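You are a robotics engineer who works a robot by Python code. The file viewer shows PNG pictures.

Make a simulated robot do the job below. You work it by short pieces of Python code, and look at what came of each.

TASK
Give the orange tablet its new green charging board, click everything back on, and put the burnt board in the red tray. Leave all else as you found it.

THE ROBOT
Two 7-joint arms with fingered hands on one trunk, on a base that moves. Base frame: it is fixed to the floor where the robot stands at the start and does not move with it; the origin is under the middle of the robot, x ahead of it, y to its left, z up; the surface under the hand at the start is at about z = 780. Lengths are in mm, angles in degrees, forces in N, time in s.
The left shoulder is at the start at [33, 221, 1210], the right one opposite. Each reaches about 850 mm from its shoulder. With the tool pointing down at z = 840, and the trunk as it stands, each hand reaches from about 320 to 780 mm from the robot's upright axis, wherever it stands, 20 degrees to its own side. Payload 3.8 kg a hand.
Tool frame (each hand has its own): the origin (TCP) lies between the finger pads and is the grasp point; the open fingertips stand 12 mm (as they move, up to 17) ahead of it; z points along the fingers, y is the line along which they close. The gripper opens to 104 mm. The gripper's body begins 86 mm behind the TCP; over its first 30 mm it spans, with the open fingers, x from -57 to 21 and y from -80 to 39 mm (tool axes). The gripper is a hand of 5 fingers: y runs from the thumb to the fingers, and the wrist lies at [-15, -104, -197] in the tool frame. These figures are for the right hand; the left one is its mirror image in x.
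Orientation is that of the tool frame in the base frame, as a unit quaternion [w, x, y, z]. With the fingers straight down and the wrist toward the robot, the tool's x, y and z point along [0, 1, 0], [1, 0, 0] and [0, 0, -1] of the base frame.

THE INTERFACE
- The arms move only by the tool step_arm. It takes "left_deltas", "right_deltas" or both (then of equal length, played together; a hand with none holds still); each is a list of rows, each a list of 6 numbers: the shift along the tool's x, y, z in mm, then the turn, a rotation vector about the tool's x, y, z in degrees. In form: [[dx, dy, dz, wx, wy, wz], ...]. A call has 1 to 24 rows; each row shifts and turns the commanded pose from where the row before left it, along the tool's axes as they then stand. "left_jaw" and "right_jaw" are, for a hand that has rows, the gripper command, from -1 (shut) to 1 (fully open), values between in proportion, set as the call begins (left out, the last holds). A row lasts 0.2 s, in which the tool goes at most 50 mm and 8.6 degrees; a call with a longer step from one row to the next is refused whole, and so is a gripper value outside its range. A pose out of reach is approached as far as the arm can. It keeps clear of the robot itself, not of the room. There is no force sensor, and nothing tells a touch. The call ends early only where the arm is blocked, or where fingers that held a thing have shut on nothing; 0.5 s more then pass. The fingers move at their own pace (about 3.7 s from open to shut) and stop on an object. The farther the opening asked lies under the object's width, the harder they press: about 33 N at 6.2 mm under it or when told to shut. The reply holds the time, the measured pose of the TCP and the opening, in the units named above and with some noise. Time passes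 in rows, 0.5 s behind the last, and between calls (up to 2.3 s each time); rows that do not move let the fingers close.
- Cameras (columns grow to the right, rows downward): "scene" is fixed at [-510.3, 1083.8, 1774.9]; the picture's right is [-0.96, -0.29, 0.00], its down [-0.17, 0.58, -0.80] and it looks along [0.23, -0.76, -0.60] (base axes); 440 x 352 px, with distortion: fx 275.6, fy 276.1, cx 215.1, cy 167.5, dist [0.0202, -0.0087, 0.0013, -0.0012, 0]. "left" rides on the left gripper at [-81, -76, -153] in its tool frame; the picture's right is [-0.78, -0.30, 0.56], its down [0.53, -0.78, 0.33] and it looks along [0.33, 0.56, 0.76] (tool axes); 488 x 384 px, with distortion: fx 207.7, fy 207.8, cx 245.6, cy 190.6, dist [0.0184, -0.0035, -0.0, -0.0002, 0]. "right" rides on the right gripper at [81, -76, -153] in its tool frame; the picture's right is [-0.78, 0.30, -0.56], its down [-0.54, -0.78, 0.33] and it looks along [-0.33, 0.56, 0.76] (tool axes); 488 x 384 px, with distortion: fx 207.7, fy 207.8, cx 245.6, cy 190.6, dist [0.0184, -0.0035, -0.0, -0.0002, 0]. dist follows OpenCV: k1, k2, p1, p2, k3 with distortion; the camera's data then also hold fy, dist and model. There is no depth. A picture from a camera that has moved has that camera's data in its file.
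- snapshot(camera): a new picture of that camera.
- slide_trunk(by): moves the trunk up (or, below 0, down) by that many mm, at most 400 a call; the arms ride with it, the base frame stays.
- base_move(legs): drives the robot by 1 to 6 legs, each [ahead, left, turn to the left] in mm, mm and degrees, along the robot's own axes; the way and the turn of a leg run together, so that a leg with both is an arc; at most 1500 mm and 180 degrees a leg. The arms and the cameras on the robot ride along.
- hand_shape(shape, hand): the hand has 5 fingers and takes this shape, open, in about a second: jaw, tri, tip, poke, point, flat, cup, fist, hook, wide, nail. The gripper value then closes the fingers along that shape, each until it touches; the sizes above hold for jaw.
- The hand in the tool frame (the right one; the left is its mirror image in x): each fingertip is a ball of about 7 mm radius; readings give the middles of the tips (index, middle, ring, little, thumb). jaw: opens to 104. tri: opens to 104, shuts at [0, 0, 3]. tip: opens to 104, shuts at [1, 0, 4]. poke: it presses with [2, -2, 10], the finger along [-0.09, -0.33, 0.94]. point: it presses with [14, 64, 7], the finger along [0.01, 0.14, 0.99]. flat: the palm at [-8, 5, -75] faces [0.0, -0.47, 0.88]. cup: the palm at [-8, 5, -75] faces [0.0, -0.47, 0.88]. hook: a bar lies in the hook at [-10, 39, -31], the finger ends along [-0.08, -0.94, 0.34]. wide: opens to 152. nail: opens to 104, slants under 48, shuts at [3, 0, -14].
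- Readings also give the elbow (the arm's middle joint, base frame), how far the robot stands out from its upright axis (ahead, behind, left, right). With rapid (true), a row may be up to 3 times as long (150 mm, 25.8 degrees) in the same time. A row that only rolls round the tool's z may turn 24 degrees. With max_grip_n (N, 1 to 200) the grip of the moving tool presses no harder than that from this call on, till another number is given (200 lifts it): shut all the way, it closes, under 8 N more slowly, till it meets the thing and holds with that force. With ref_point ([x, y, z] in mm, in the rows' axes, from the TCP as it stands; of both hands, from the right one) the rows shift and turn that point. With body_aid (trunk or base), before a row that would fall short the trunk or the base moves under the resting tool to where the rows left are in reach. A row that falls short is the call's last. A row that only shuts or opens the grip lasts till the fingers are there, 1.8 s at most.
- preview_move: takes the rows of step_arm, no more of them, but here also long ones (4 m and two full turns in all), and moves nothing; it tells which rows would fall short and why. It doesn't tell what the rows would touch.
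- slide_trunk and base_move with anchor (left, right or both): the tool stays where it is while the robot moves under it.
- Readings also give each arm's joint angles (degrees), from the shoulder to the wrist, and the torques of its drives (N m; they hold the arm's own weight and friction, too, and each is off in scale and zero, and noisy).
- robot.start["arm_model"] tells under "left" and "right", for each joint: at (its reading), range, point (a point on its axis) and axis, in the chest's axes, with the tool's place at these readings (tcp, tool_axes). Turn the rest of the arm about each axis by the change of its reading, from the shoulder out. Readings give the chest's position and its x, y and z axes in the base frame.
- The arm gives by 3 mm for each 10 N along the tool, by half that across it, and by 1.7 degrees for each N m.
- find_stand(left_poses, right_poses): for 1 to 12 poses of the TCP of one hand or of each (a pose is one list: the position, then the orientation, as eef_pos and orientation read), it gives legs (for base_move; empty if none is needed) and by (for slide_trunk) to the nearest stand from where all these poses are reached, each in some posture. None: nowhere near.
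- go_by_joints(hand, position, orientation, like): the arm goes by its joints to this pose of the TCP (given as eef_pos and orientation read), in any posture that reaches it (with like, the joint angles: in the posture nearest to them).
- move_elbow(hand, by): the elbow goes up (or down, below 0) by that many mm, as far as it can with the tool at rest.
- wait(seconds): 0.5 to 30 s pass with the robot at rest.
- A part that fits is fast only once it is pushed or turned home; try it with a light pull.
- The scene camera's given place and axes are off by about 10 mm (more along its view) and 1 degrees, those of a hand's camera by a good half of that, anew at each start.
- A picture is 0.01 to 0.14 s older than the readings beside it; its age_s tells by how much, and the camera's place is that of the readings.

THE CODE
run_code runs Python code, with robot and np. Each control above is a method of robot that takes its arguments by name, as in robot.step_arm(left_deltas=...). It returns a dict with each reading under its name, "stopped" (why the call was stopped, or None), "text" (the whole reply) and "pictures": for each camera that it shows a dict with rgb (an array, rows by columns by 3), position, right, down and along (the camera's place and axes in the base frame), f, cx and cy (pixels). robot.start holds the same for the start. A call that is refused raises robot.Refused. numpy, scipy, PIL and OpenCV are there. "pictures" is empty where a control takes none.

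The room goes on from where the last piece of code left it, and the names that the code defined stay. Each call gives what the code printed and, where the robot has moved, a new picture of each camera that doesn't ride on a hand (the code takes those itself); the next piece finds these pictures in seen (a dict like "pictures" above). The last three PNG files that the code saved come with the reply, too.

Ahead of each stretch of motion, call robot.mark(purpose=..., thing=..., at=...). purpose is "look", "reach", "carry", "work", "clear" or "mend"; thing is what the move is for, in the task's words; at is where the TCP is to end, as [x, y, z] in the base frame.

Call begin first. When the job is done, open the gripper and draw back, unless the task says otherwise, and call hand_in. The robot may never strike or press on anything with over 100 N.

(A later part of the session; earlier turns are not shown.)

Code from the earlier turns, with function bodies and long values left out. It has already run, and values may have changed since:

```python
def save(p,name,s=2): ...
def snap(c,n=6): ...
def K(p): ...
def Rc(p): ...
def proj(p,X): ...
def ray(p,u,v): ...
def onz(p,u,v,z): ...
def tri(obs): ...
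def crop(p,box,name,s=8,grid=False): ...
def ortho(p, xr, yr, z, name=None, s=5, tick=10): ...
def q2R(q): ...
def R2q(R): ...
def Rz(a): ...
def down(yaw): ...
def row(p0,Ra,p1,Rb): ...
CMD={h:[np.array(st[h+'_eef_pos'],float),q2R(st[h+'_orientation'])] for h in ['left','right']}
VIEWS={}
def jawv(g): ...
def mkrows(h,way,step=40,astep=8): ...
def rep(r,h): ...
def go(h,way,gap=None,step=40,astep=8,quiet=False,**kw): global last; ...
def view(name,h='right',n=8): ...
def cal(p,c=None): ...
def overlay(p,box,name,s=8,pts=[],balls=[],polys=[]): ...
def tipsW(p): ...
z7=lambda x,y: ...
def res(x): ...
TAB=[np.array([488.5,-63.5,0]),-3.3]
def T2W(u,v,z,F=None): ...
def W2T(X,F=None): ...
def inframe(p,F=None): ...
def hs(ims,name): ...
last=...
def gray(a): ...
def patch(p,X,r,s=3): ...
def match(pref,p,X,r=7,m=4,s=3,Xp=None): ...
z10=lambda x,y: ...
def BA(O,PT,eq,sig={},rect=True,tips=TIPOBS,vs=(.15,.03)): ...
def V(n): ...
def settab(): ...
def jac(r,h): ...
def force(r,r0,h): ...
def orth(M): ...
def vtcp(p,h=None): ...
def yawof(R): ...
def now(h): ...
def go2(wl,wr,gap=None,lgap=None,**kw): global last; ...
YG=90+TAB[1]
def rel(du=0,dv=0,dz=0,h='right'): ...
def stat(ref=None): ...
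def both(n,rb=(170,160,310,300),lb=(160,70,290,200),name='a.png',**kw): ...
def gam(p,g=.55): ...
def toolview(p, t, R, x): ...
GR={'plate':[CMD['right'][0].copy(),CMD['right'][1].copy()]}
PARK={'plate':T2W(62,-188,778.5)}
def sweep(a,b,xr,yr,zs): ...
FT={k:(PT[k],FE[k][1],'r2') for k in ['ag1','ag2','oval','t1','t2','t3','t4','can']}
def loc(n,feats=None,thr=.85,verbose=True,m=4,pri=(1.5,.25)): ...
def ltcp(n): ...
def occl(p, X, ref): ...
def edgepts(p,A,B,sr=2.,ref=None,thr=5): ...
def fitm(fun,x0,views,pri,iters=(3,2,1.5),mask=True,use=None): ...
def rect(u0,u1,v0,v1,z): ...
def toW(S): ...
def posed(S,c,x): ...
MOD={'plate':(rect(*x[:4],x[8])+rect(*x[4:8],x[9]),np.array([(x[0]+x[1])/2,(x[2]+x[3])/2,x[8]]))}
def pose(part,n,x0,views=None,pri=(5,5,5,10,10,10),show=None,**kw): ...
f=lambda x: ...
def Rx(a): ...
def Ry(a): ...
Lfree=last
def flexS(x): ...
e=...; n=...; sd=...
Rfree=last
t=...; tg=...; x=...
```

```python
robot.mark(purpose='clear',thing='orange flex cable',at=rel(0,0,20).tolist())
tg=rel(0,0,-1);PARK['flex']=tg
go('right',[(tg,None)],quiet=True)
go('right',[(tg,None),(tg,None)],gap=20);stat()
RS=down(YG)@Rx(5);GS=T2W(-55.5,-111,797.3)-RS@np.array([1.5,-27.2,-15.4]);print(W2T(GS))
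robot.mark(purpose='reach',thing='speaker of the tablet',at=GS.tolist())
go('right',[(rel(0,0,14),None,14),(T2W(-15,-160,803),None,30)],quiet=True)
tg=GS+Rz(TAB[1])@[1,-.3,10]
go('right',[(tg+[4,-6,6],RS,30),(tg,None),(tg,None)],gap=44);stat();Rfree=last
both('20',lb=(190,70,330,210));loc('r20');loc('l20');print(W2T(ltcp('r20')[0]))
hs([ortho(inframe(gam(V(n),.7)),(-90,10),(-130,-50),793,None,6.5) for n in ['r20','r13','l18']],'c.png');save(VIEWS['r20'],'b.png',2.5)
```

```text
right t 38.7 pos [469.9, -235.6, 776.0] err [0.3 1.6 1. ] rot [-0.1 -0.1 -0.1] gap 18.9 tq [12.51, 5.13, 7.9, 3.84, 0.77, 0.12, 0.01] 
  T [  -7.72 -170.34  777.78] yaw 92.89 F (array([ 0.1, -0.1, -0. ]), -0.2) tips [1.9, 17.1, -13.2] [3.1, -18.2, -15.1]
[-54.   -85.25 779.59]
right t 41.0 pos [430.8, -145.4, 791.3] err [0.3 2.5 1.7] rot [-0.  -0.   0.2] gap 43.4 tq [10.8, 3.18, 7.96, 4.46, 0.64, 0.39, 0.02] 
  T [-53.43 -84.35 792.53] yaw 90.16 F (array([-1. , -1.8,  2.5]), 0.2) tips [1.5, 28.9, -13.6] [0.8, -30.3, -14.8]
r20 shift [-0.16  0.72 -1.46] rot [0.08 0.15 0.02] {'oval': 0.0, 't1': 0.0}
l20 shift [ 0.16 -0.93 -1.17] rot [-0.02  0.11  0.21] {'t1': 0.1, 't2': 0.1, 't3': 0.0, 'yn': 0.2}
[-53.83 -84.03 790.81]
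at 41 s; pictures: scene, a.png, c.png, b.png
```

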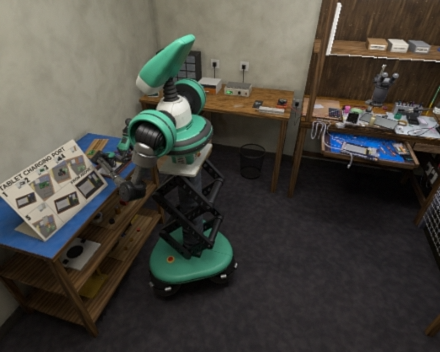

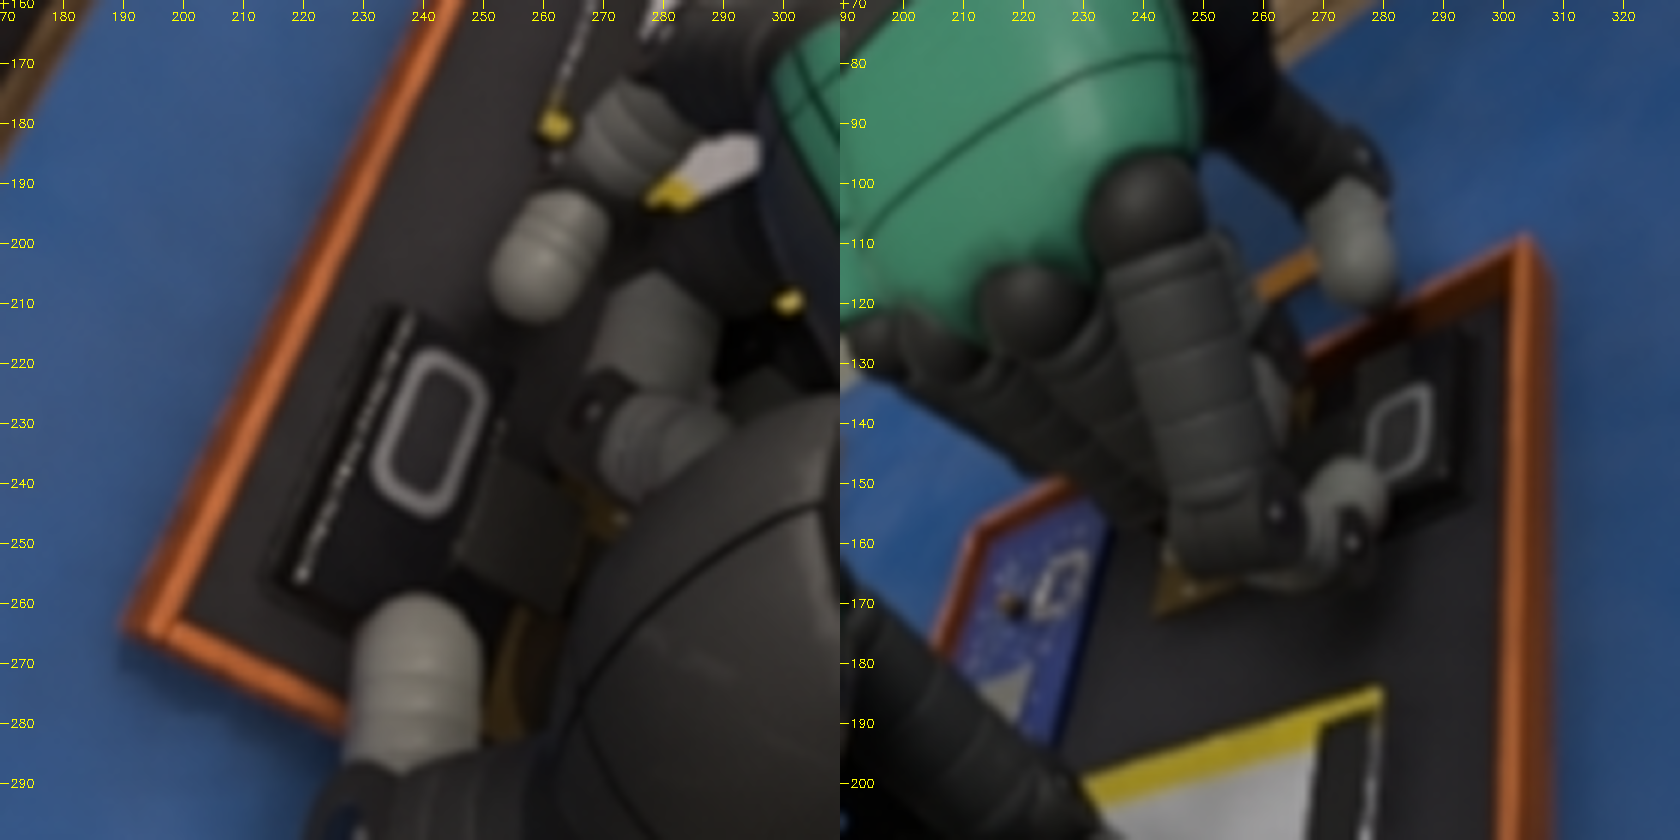

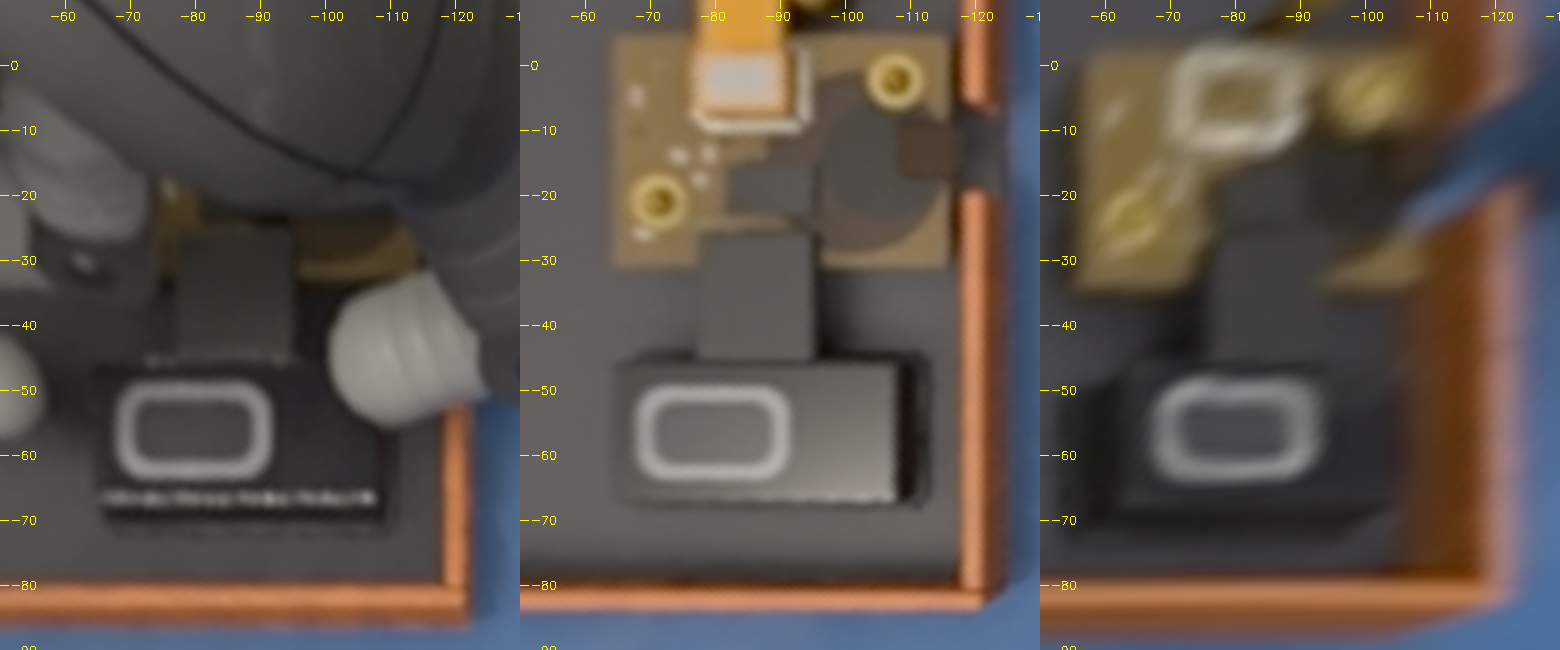

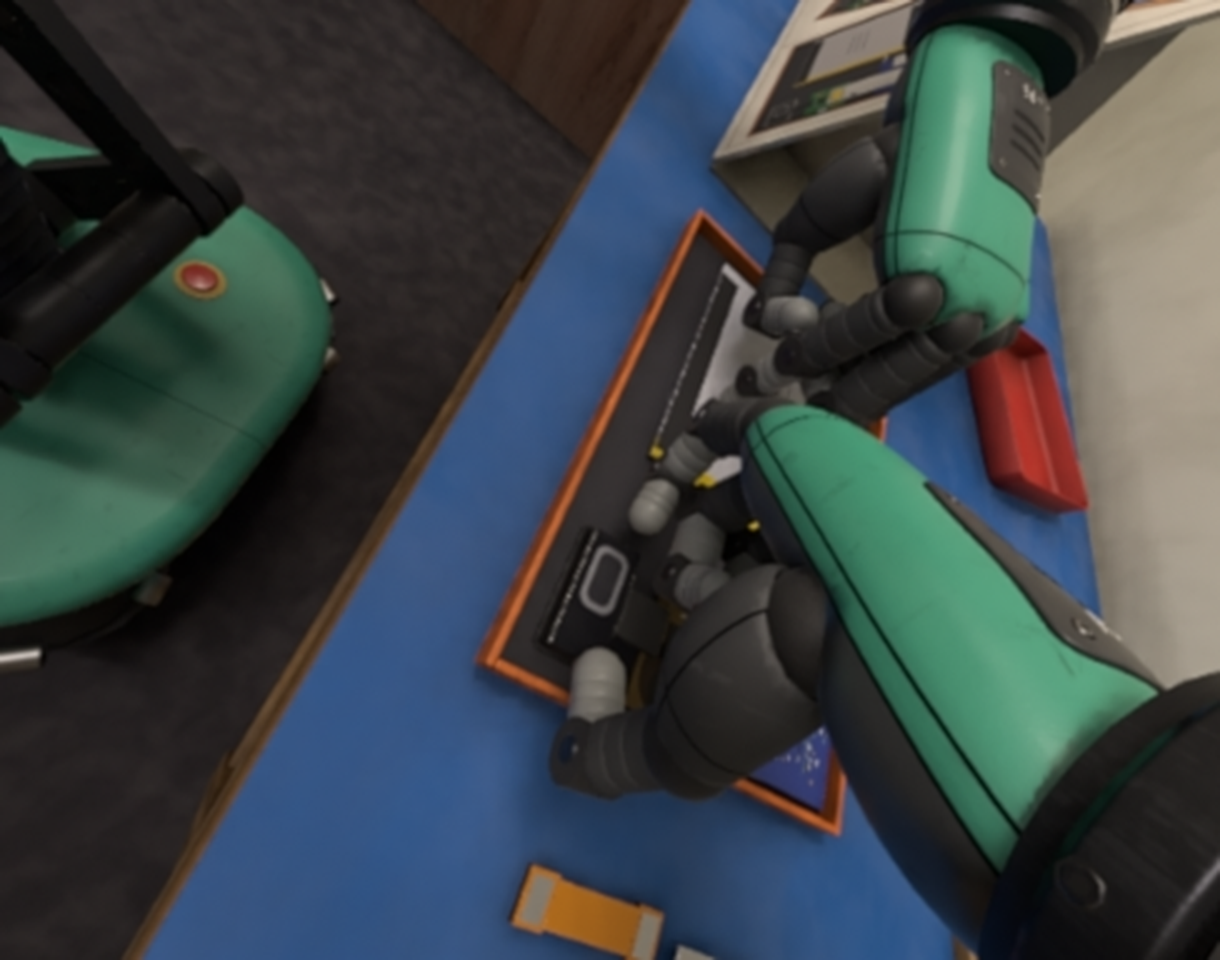

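```python
tg=rel(-.2,-1,-11)
go('right',[(tg,None,3),(tg,None)]);stat();both('21',lb=(190,70,330,210));loc('r21');print(W2T(ltcp('r21')[0]))
go('right',[(tg,None)]*2,gap=22,max_grip_n=15);stat();both('22',lb=(190,70,330,210),name='b.png');loc('r22');print(W2T(ltcp('r22')[0]))
print(force(last,Lfree,'left'),last['left_fingertips'][0])
```

```text
right t 42.1 pos [430.8, -148.6, 781.1] err [0.6 0.3 2.5] rot [-0.2 -0.2  0.2] gap 43.5 tq [10.03, 3.2, 6.72, 2.99, 0.29, 0.13, 0.01] 
  T [-54.24 -85.4  783.99] yaw 90.12 F (array([0.3, 0.6, 3.6]), 4.3) tips [1.5, 28.9, -13.6] [0.8, -30.3, -14.8]
r21 shift [ 0.56  0.58 -1.32] rot [0.15 0.09 0.01] {'oval': 0.0, 't1': 0.0}
[-53.67 -85.37 782.49]
right t 43.4 pos [432.5, -148.8, 781.3] err [2.3 0.1 2.7] rot [-0.3 -0.2  0.1] gap 40.2 tq [9.37, 3.0, 6.46, 3.63, 0.61, 0.28, -0.01] 
  T [-51.98 -87.5  782.28] yaw 89.97 F (array([ 0.4, -1.1,  3.8]), 2.6) tips [2.6, 26.1, -14.1] [2.3, -27.6, -14.7]
r22 shift [-0.29  1.4  -0.72] rot [-0.02  0.13  0.11] {'oval': 0.0, 't1': 0.0}
[-52.57 -86.16 781.4 ]
(array([ 1.5, -1.2,  4. ]), 5.4) [-2.0, 2.8, 2.9]
at 43 s; pictures: scene, a.png, b.png
```

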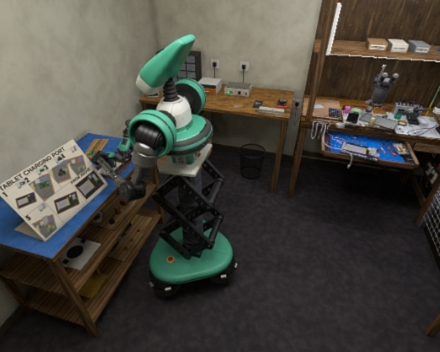

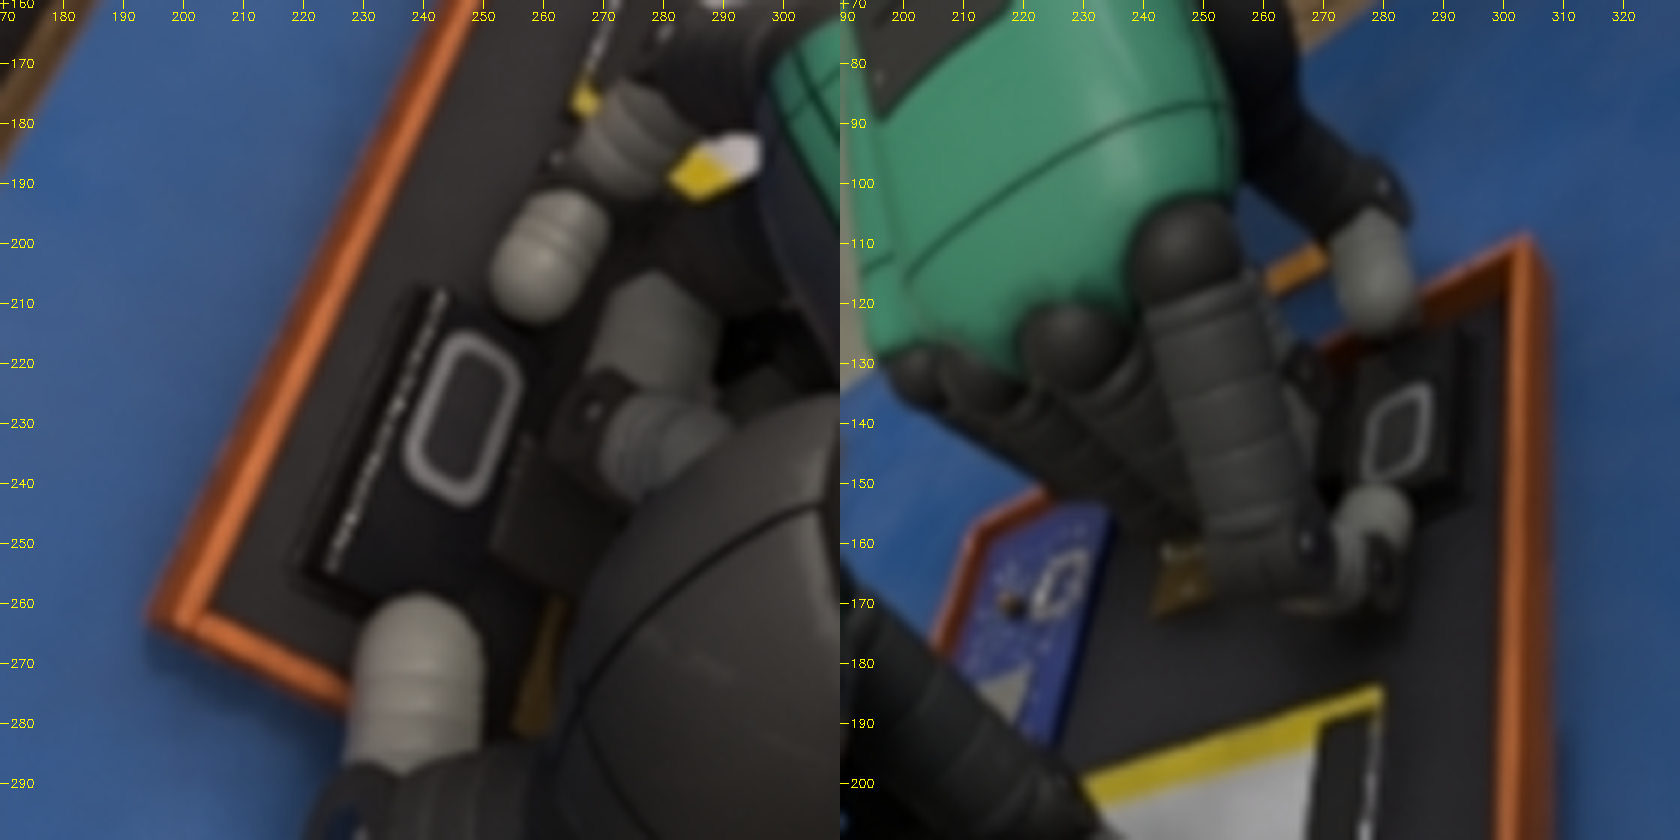

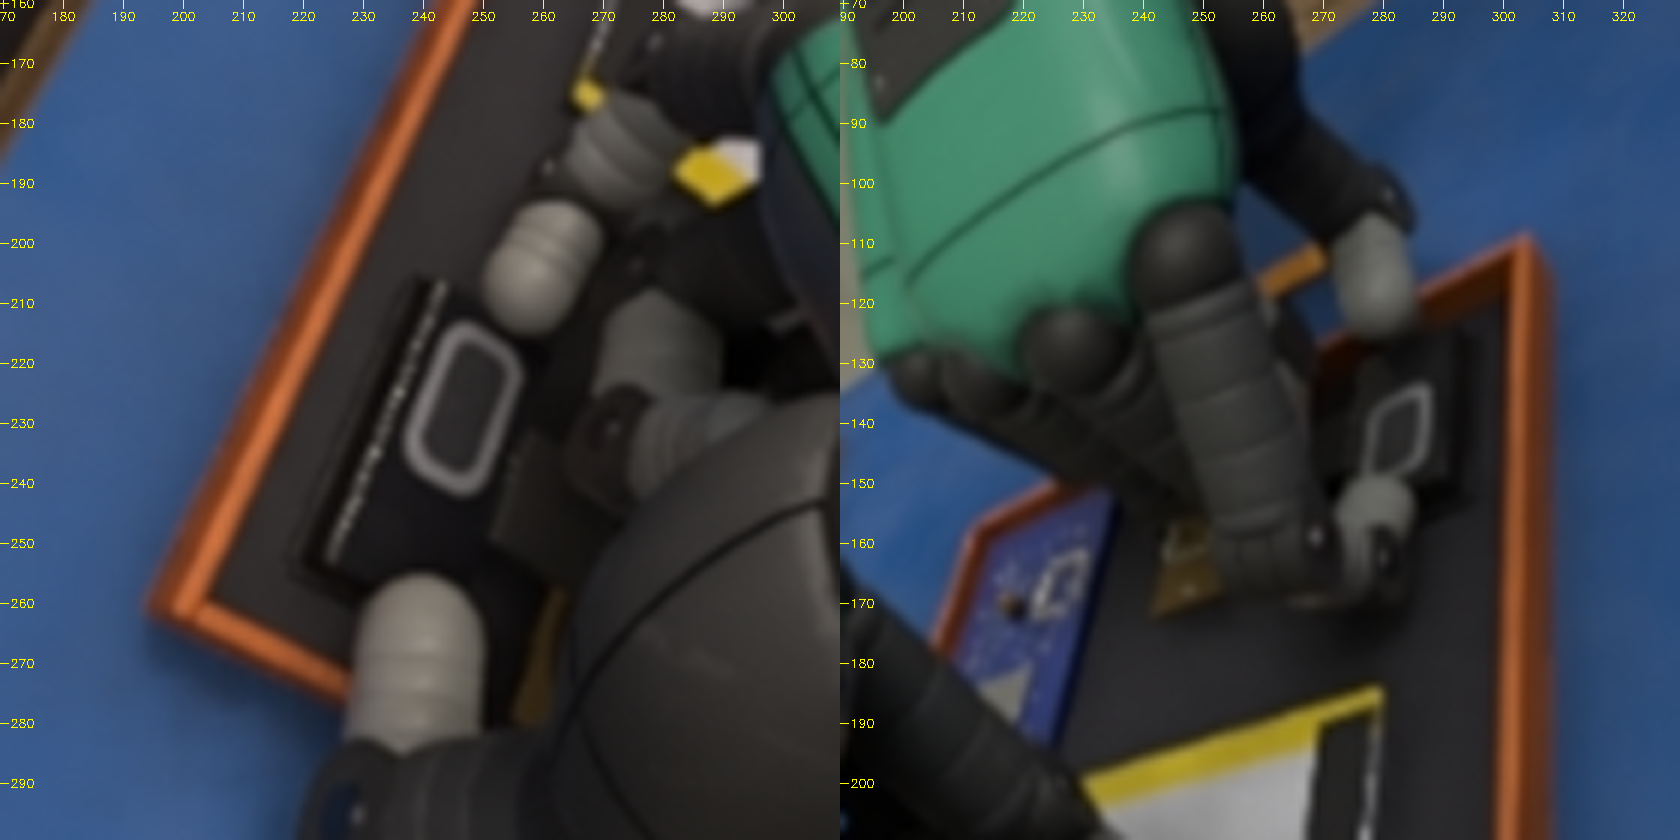

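```python
GR['spk']=[CMD['right'][0].copy(),CMD['right'][1].copy()]
robot.mark(purpose='work',thing='speaker (lift it out of its seat)',at=rel(0,0,12).tolist())
tg=rel(0.5,0,12)
go('right',[(tg,None,1.72)]);stat();both('23',lb=(190,70,330,210),name='b.png')
```

```text
right t 45.2 pos [431.2, -148.0, 791.4] err [0.5 0.9 0.8] rot [-0.1 -0.   0.1] gap 38.0 tq [11.74, 2.84, 8.07, 3.84, 0.62, 0.27, 0.02] 
  T [-53.21 -86.16 791.61] yaw 90.11 F (array([ 0.2,  0.7, -0.7]), 0.2) tips [2.6, 26.1, -14.1] [0.4, -27.0, -14.8]
at 45 s; pictures: scene, b.png
```

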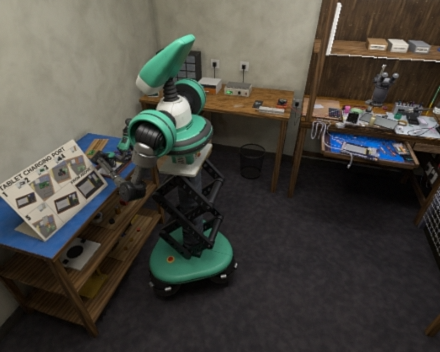

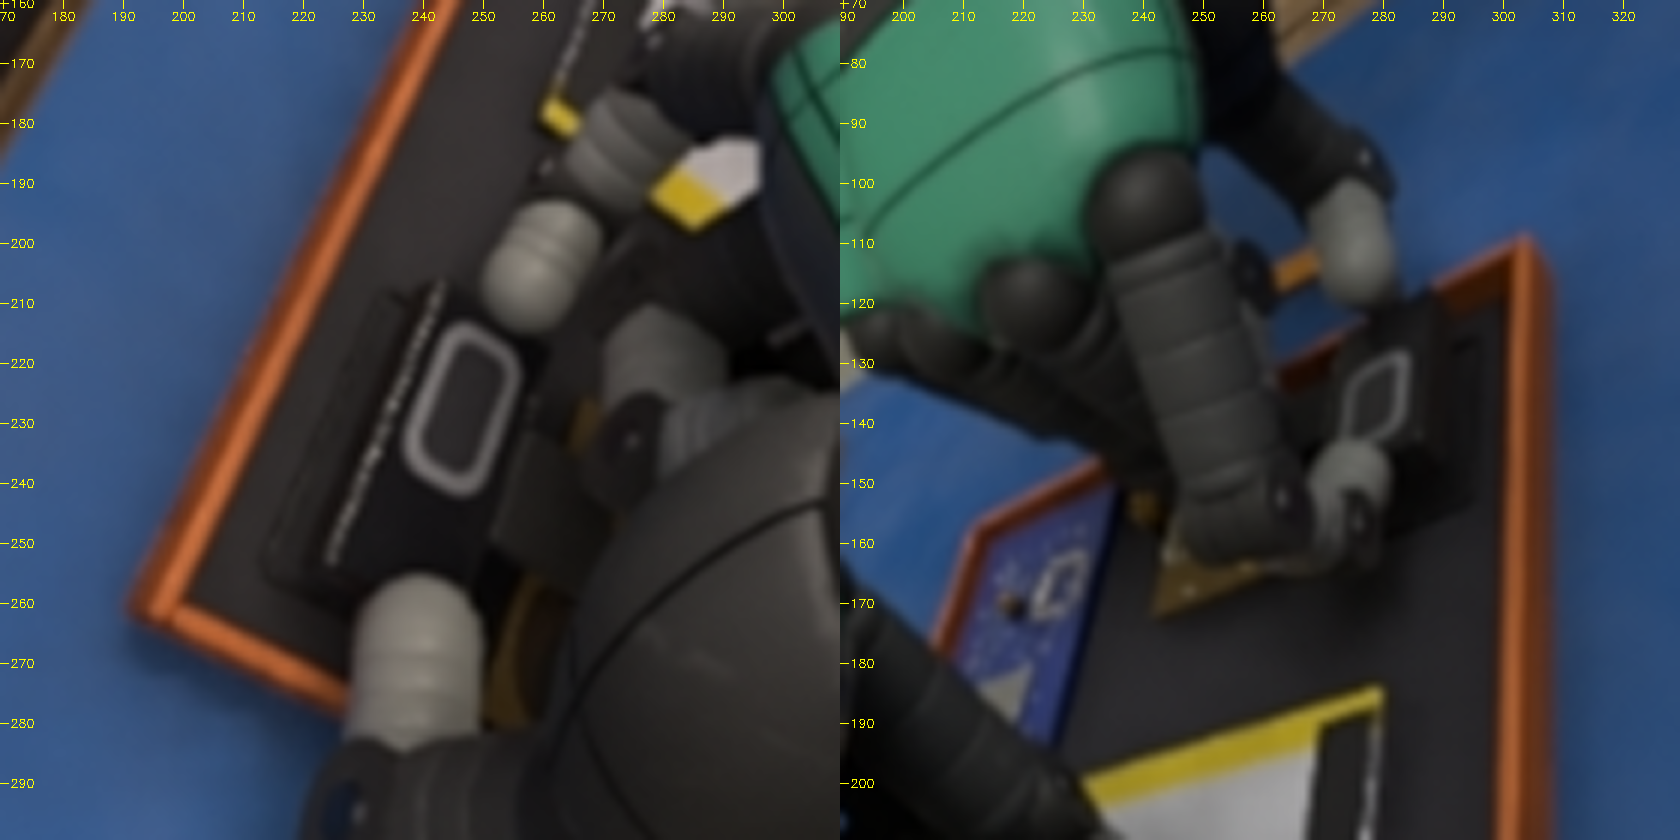

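```python
PARK['spk']=T2W(-84,-180,778.3)
robot.mark(purpose='carry',thing='speaker (lay it aside)',at=PARK['spk'].tolist())
tg=PARK['spk']
go('right',[(T2W(-55,-90,802),None,12),(T2W(-80,-170,802),None,29),(tg+[0,0,7],None,11)]);stat();Rfree=last
view('r24');view('l24','left');loc('r24');loc('l24')
go('right',[(tg,None,2.5),(tg,None)]);stat();both('25',lb=(220,50,360,190),name='b.png');loc('r25');print(W2T(ltcp('r25')[0]))
hs([ortho(inframe(gam(V(n),.6)),(-90,70),(-130,-40),787,None,6.5) for n in ['r24','l24']],'c.png')
```

```text
right t 47.1 pos [393.9, -240.4, 786.2] err [ 0.6 -0.3  0.9] rot [-0.1 -0.   0.1] gap 38.0 tq [9.84, 6.39, 8.2, 3.4, 0.58, 0.2, 0.05] 
  T [ -84.47 -181.27  787.9 ] yaw 89.98 F (array([ 0.8,  1.9, -1.1]), 1.3) tips [2.6, 26.1, -14.1] [0.4, -27.0, -14.8]
r24 shift [-0.99  0.74 -0.59] rot [-0.08  0.1  -0.08] {'t1': 0.1, 't2': 0.2, 't4': 0.0, 'yn': 0.2}
l24 shift [ 0.03  0.15 -1.09] rot [-0.31  0.12  0.3 ] {'ag2': 0.5, 't1': 0.2, 't2': 0.3, 't3': 0.2, 'b1': 0.4, 'yn': 0.5}
right t 48.0 pos [392.7, -240.4, 779.1] err [-0.6 -0.3  0.8] rot [-0.1 -0.   0.2] gap 37.7 tq [8.9, 6.79, 8.38, 3.46, 0.59, 0.31, 0.07] 
  T [ -84.65 -181.06  779.51] yaw 90.01 F (array([-0.3, -0.3,  0.5]), 0.0) tips [2.2, 26.3, -14.8] [1.2, -26.0, -15.1]
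r25 shift [-1.7   0.98  0.68] rot [ 0.05  0.03 -0.01] {'t1': 0.1, 't2': 0.1, 't4': 0.4, 'yn': 0.2, 'yf': 0.7}
[ -86.36 -180.26  780.13]
at 48 s; pictures: scene, b.png, c.png
```

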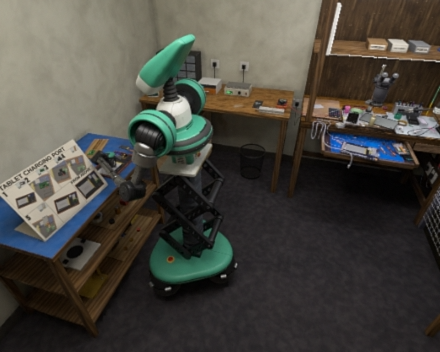

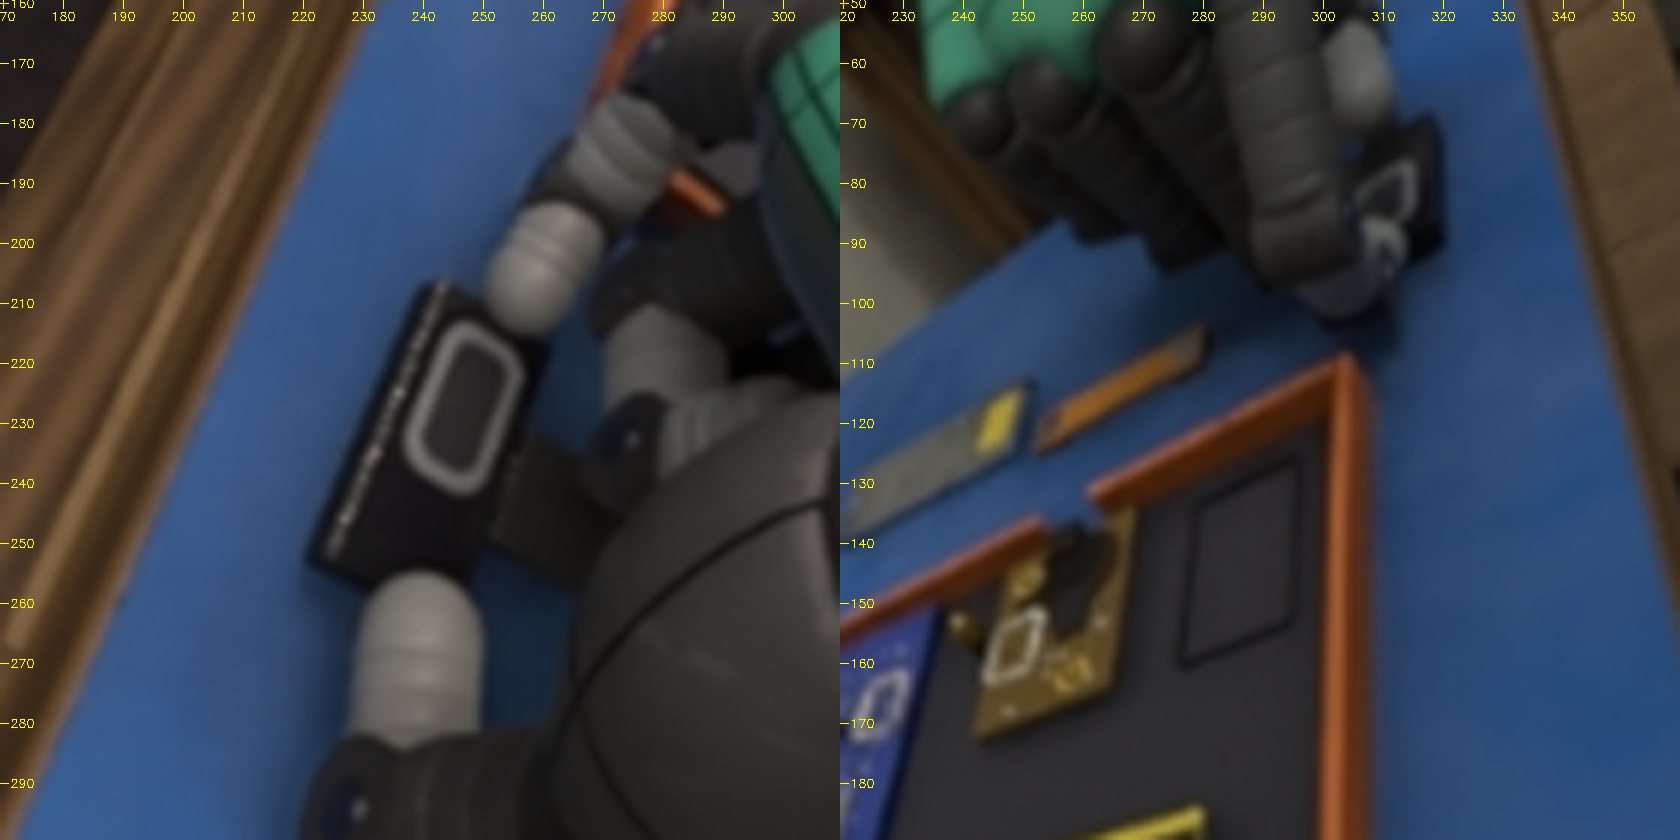

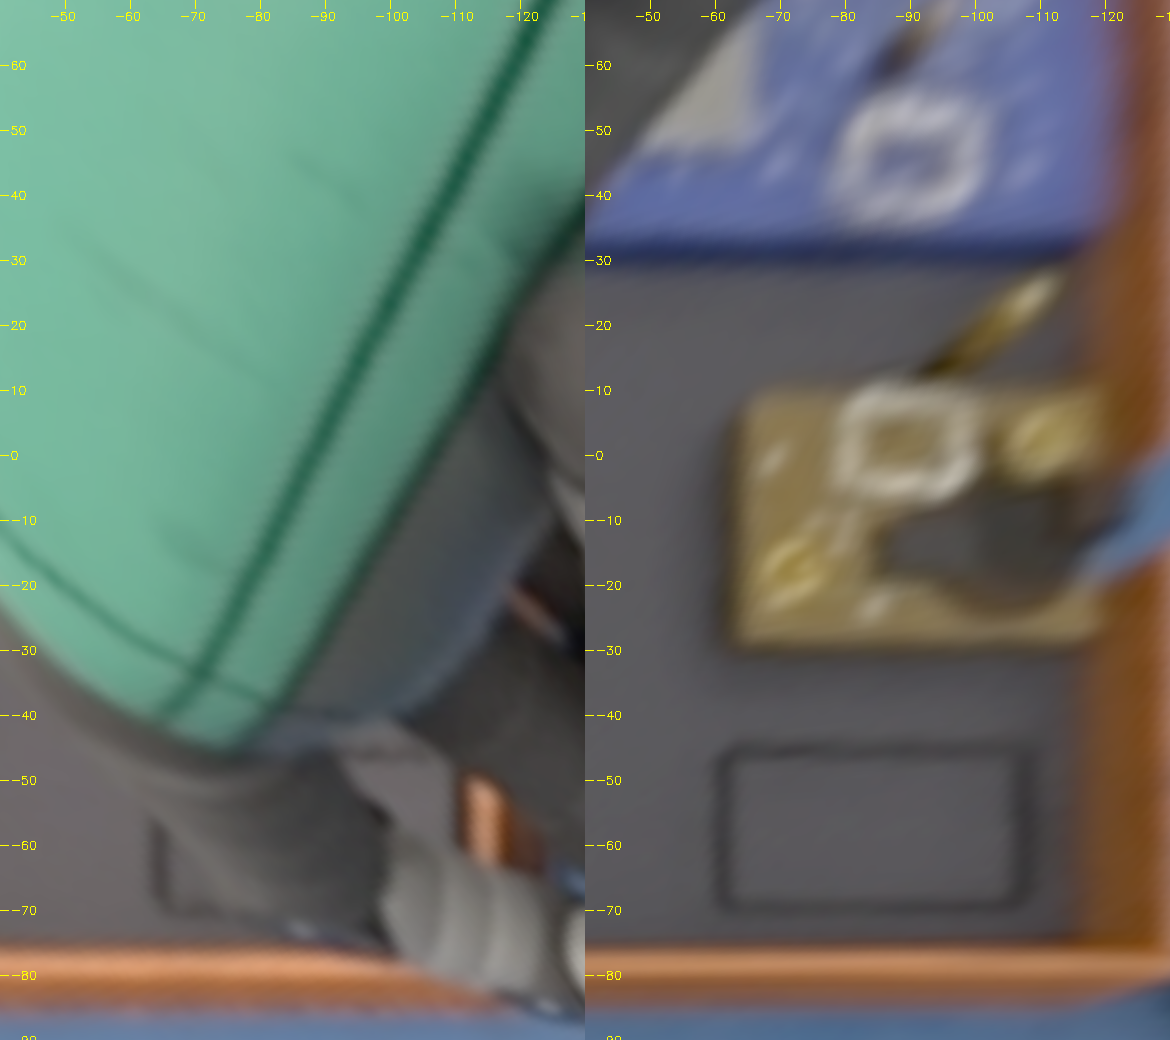

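```python
robot.mark(purpose='clear',thing='speaker',at=rel(0,0,20).tolist())
tg=rel(0,0,-.7);PARK['spk']=tg
go('right',[(tg,None),(tg,None)],gap=46);stat()
RB=down(TAB[1]);GB=T2W(-11.6,-84.7,778.5)
way=[(rel(0,0,16),None,16),(T2W(-50,-140,820),down(45),30)]
way2=[(GB+[0,0,16],RB,30),(GB+[0,0,16],None)]
pv=robot.preview_move(right_deltas=mkrows('right',way+way2+[(GB,None)])[0]);print(pv['text'])
if 'every row is in reach' in pv['text']:
    robot.mark(purpose='reach',thing='burnt board',at=GB.tolist())
    go('right',way);view('r26');view('l26','left');loc('r26');loc('l26');save(VIEWS['r26'],'b.png',2.5)
    go('right',way2,gap=43);stat();Rfree=last
    both('27',lb=(190,70,330,210));loc('r27');loc('l27');print(W2T(ltcp('r27')[0]));save(VIEWS['r27'],'c.png',2.5)
    print(force(last,Lfree,'left'),last['left_fingertips'][0])
```

```text
right t 49.5 pos [395.6, -239.9, 780.9] err [2.3 0.2 3.3] rot [-0.1 -0.   0.1] gap 46.1 tq [9.37, 7.09, 8.61, 3.51, 0.63, 0.26, -0.01] 
  T [ -84.57 -180.41  779.19] yaw 90.07 F (array([-0.2,  0.1, -0.5]), -0.4) tips [0.8, 31.6, -13.5] [1.2, -30.5, -14.2]
every row is in reach
right fingertips at the last pose, as now bent (base frame): [[504.0, -150.0, 793.0], [469.0, -157.0, 827.0], [465.0, -174.0, 837.0], [462.0, -185.0, 843.0], [442.0, -146.0, 793.0]]
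right t 51.4 pos [429.2, -202.3, 819.2] err [-0.7  0.1 -0.8] rot [-0.1  0.  -0.2] gap 46.1 tq [9.27, 5.89, 8.51, 4.26, 0.2, 0.65, 0.01] 
r26 shift [-0.47 -0.5  -0.71] rot [-0.14  0.08  0.24] {'ag1': 0.4, 't1': 0.1, 't2': 0.1, 't4': 0.2, 'can': 0.3, 'n1': 0.2, 'n2': 0.3, 'b1': 0.2, 'b2': 0.2, 'yn': 0.2, 'yf': 0.1}
l26 shift [ 0.04 -0.34 -1.17] rot [-0.18  0.16  0.28] {'t1': 0.1, 't2': 0.1, 't3': 0.0, 'b1': 0.6, 'yn': 0.3}
right t 53.4 pos [471.1, -148.8, 795.5] err [-0.8  1.   1. ] rot [-0.2  0.1 -0.1] gap 43.2 tq [9.33, 1.85, 5.54, 6.09, -0.38, 0.61, -0.06] 
  T [-13.37 -83.89 797.21] yaw -0.05 F (array([-1.1,  0.5, -3.6]), -4.8) tips [1.1, 27.8, -13.9] [1.4, -28.8, -15.7]
r27 shift [ 0.97 -0.48 -1.65] rot [ 0.02  0.09 -0.04] {'ag1': 0.6, 't2': 0.2, 't4': 0.1, 'can': 0.2, 'b1': 0.2, 'b2': 0.3, 'yn': 0.1, 'yf': 0.4}
l27 shift [ 0.15 -0.21 -1.23] rot [-0.18  0.13  0.29] {'t1': 0.1, 't2': 0.1, 't3': 0.0, 'b1': 0.6, 'yn': 0.3}
[-12.56 -84.14 795.38]
(array([ 1.2, -1. ,  3.6]), 4.8) [-1.9, 3.0, 4.3]
at 53 s; pictures: scene, b.png, a.png, c.png
```

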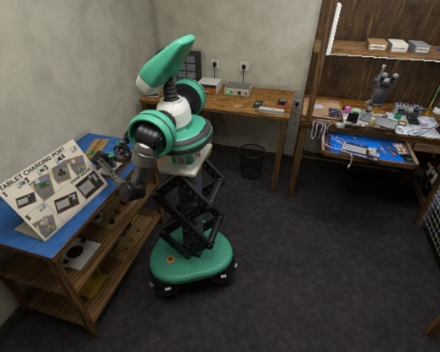

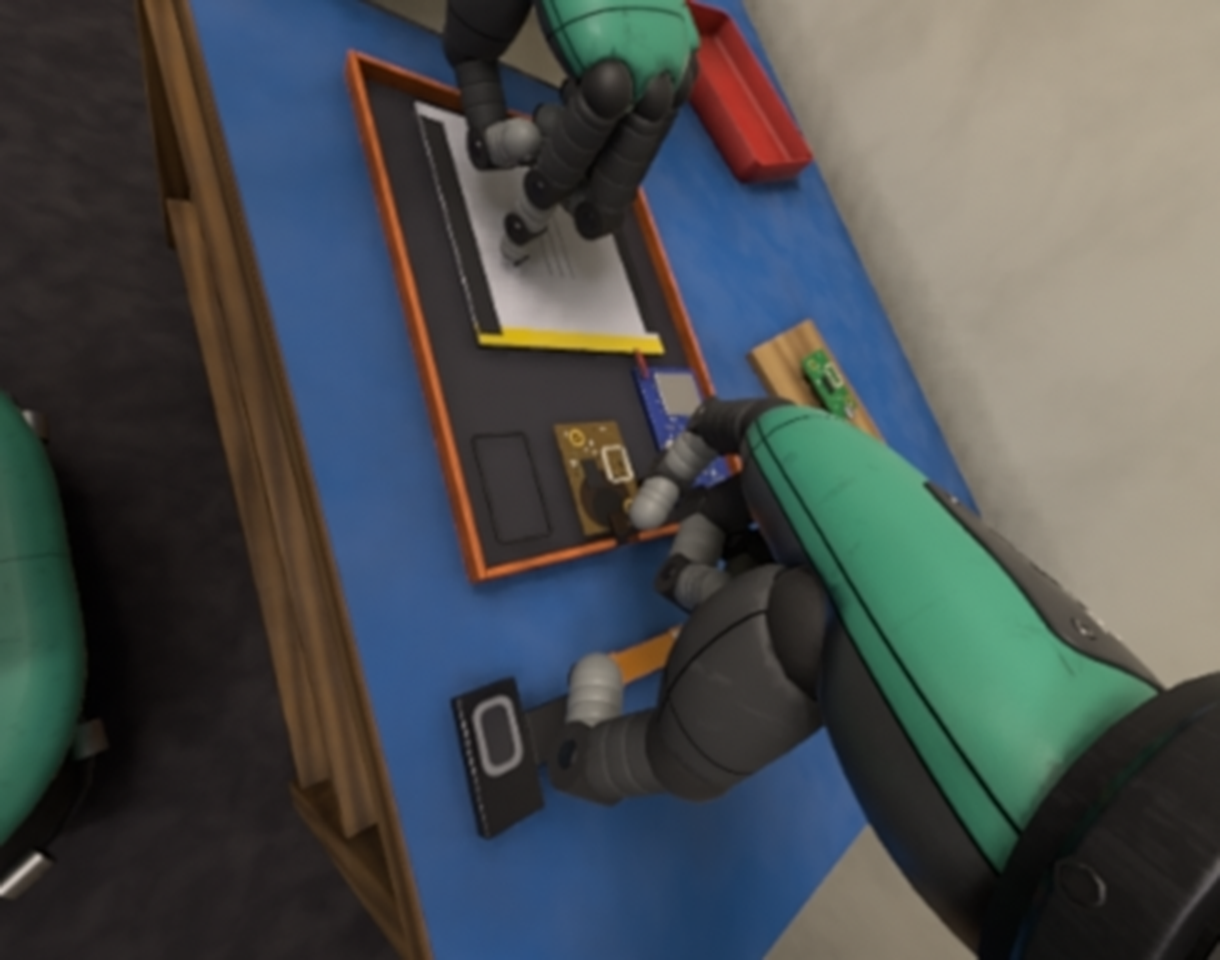

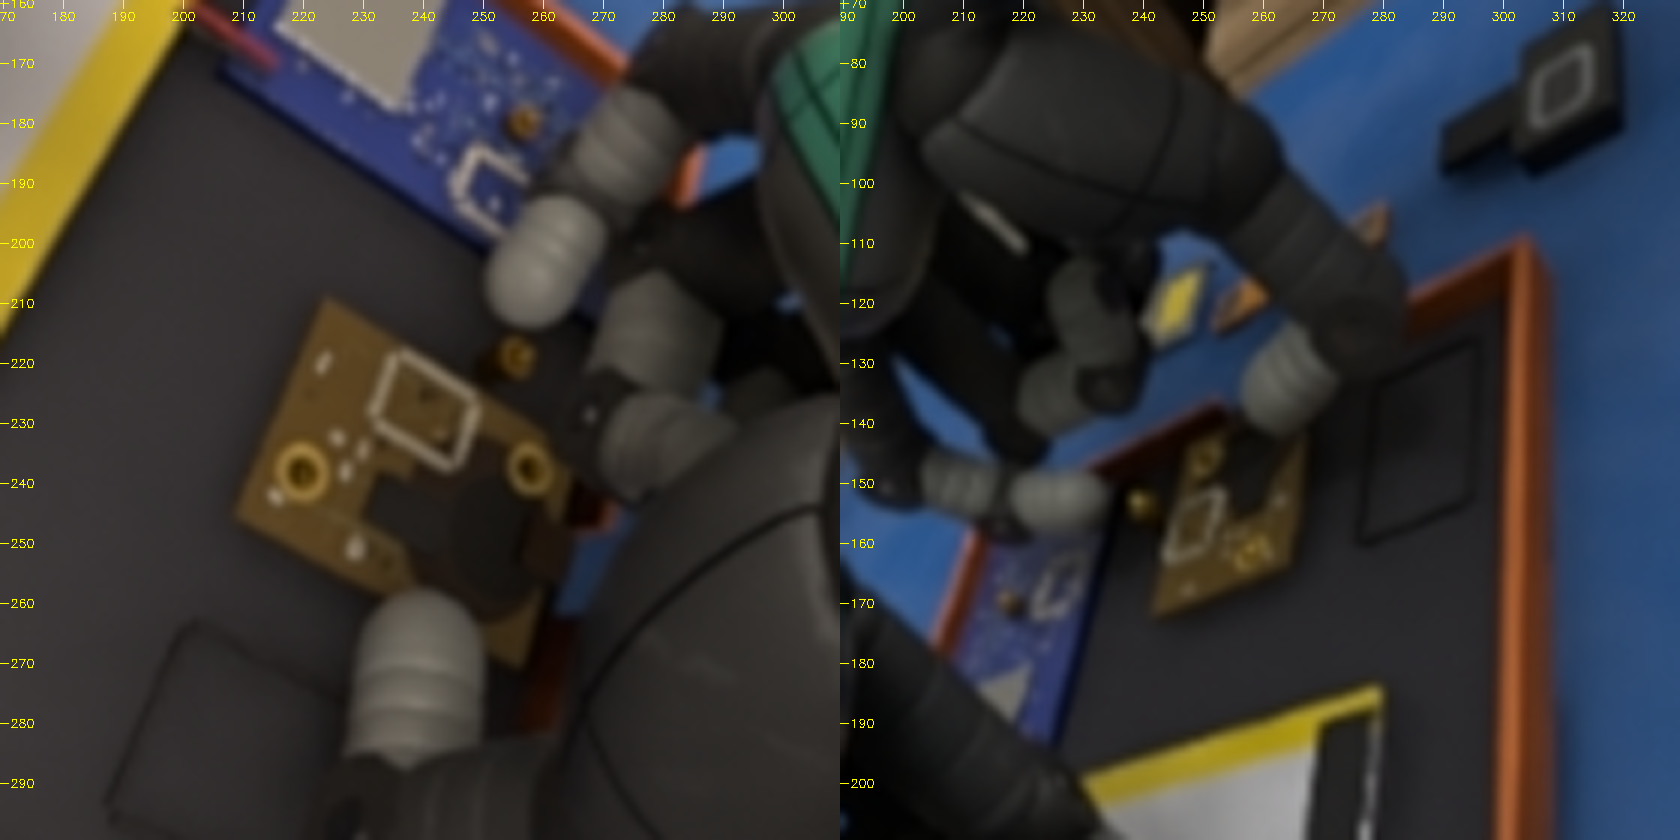

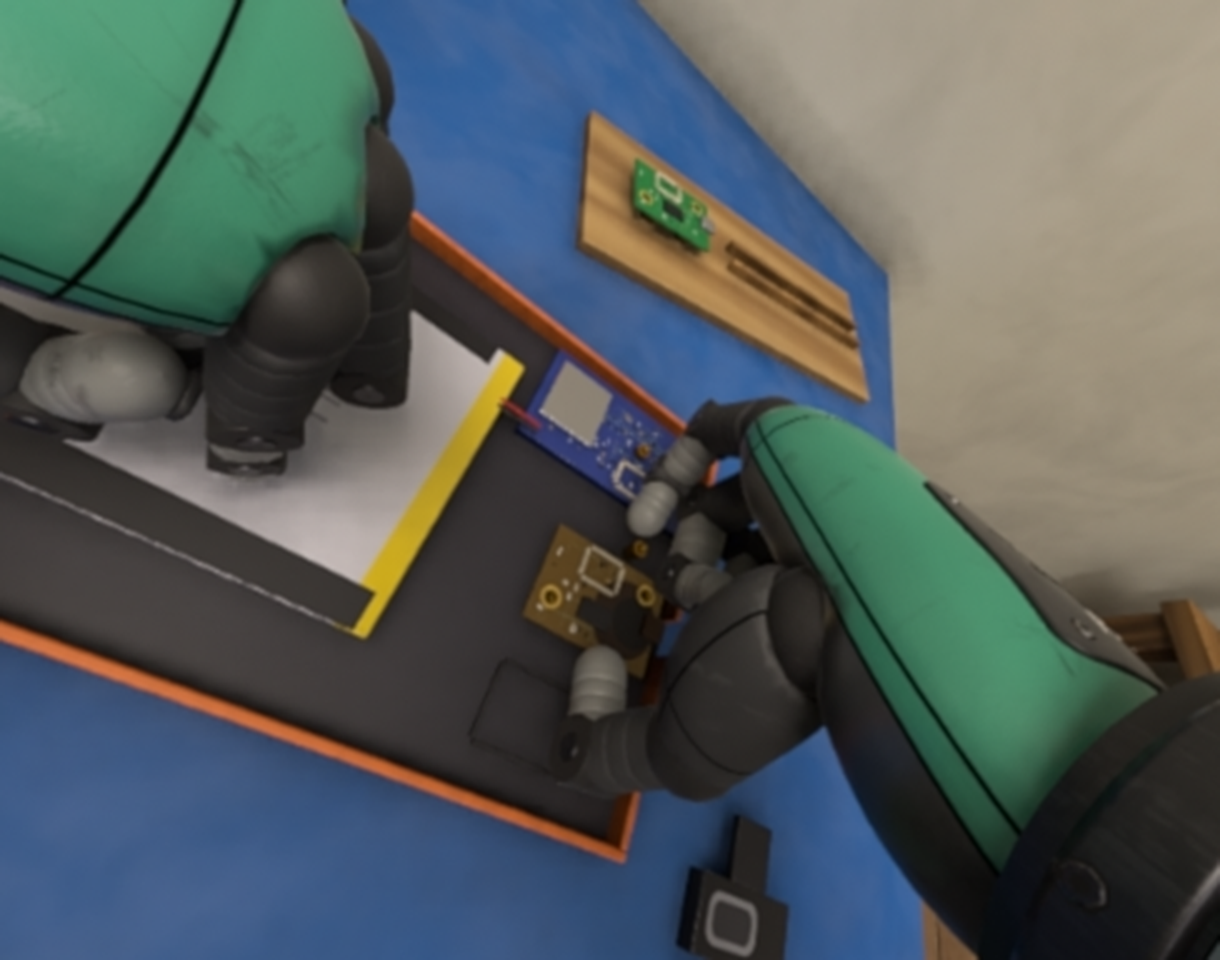

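```python
def circ(u,v,r,z,n=4):
    # tangent pieces of a ring
    S=[]
    for a in np.arange(n)*2*np.pi/n:
        c=np.array([u+r*np.cos(a),v+r*np.sin(a),z]);t=np.array([-np.sin(a),np.cos(a),0]);S.append((c-2.3*t,c+2.3*t))
    return S
def boardS(x): return rect(*x[:4],x[4])+circ(x[5],x[6],x[9],x[4],8)+circ(x[7],x[8],x[9],x[4],8)
x,sd,e,n=fitm(lambda x:toW(boardS(x)),[-30,6,-114.5,-61.5,789.4,-20.3,-68.7,-1.1,-106.1,4.3],['r26','r27','r13','r14','r17','l24','l26'],np.ones(10)*3,iters=(1.5,1,1));print('board',x,sd,e,n)
MOD['board']=(boardS(x),np.array([(x[0]+x[1])/2,(x[2]+x[3])/2,x[4]]));BX=x
tg=rel(.8,0,-16.8)
go('right',[(tg+[0,0,4],None,5),(tg,None,2),(tg,None)]);stat();both('28',lb=(190,70,330,210),name='a.png');loc('r28');print(W2T(ltcp('r28')[0]))
go('right',[(tg,None)]*2,gap=15,max_grip_n=15);stat();both('29',lb=(190,70,330,210),name='b.png');loc('r29');loc('l29');print(W2T(ltcp('r29')[0]))
pose('board','29',np.r_[MOD['board'][1],0,0,0],iters=(1.5,1,1),show='c.png')
```

```text
board [ -30.53    5.92 -114.03  -61.45  789.29  -20.35  -68.6    -1.32 -105.73    4.1 ] [0.03 0.04 0.04 0.03 0.04 0.05 0.05 0.05 0.06 0.03] 0.14 752
right t 54.7 pos [474.4, -149.3, 778.1] err [1.7 0.6 0.4] rot [-0.2  0.   0.1] gap 43.2 tq [8.84, 1.37, 5.92, 5.6, -0.31, 0.61, 0.02] 
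  T [-11.93 -83.8  778.3 ] yaw 0.01 F (array([-0.6, -0.3,  1.3]), 0.4) tips [1.1, 27.8, -13.9] [1.4, -28.8, -15.7]
r28 shift [ 1.16 -0.61  0.21] rot [-0.   -0.03  0.12] {'ag1': 0.4, 't2': 0.3, 't4': 0.1, 'can': 0.3, 'b1': 0.1, 'yn': 0.4, 'yf': 0.4}
[-10.72 -84.55 778.6 ]
right t 56.0 pos [473.6, -148.0, 777.9] err [0.9 1.9 0.2] rot [-0.2  0.2  0.1] gap 29.3 tq [8.87, 1.67, 5.27, 5.27, -0.11, 0.45, -0.02] 
  T [-11.06 -82.96 778.84] yaw 0.15 F (array([ 0.3, -0.5,  1.8]), 2.1) tips [2.0, 20.8, -13.4] [2.4, -26.1, -14.8]
r29 shift [ 0.72 -1.13 -0.15] rot [ 0.15 -0.17  0.2 ] {'ag1': 0.4, 't2': 0.5, 't4': 0.0, 'can': 0.3, 'b1': 0.3, 'yn': 0.0, 'yf': 0.5}
l29 shift [ 0.05 -0.45 -1.39] rot [-0.17  0.18  0.27] {'t1': 0.0, 't2': 0.2, 't3': 0.0, 'b1': 0.6, 'yn': 0.2}
[-10.57 -84.85 779.  ]
board 29 pose [-12.13 -87.72 789.14   0.93  -1.42   1.33] sd [0.12 0.1  0.17 0.31 0.29 0.22] 0.09 128 | off home [ 0.18  0.02 -0.16] | in tool [ -2.95  -1.58 -10.11]
at 56 s; pictures: scene, a.png, b.png, c.png
```

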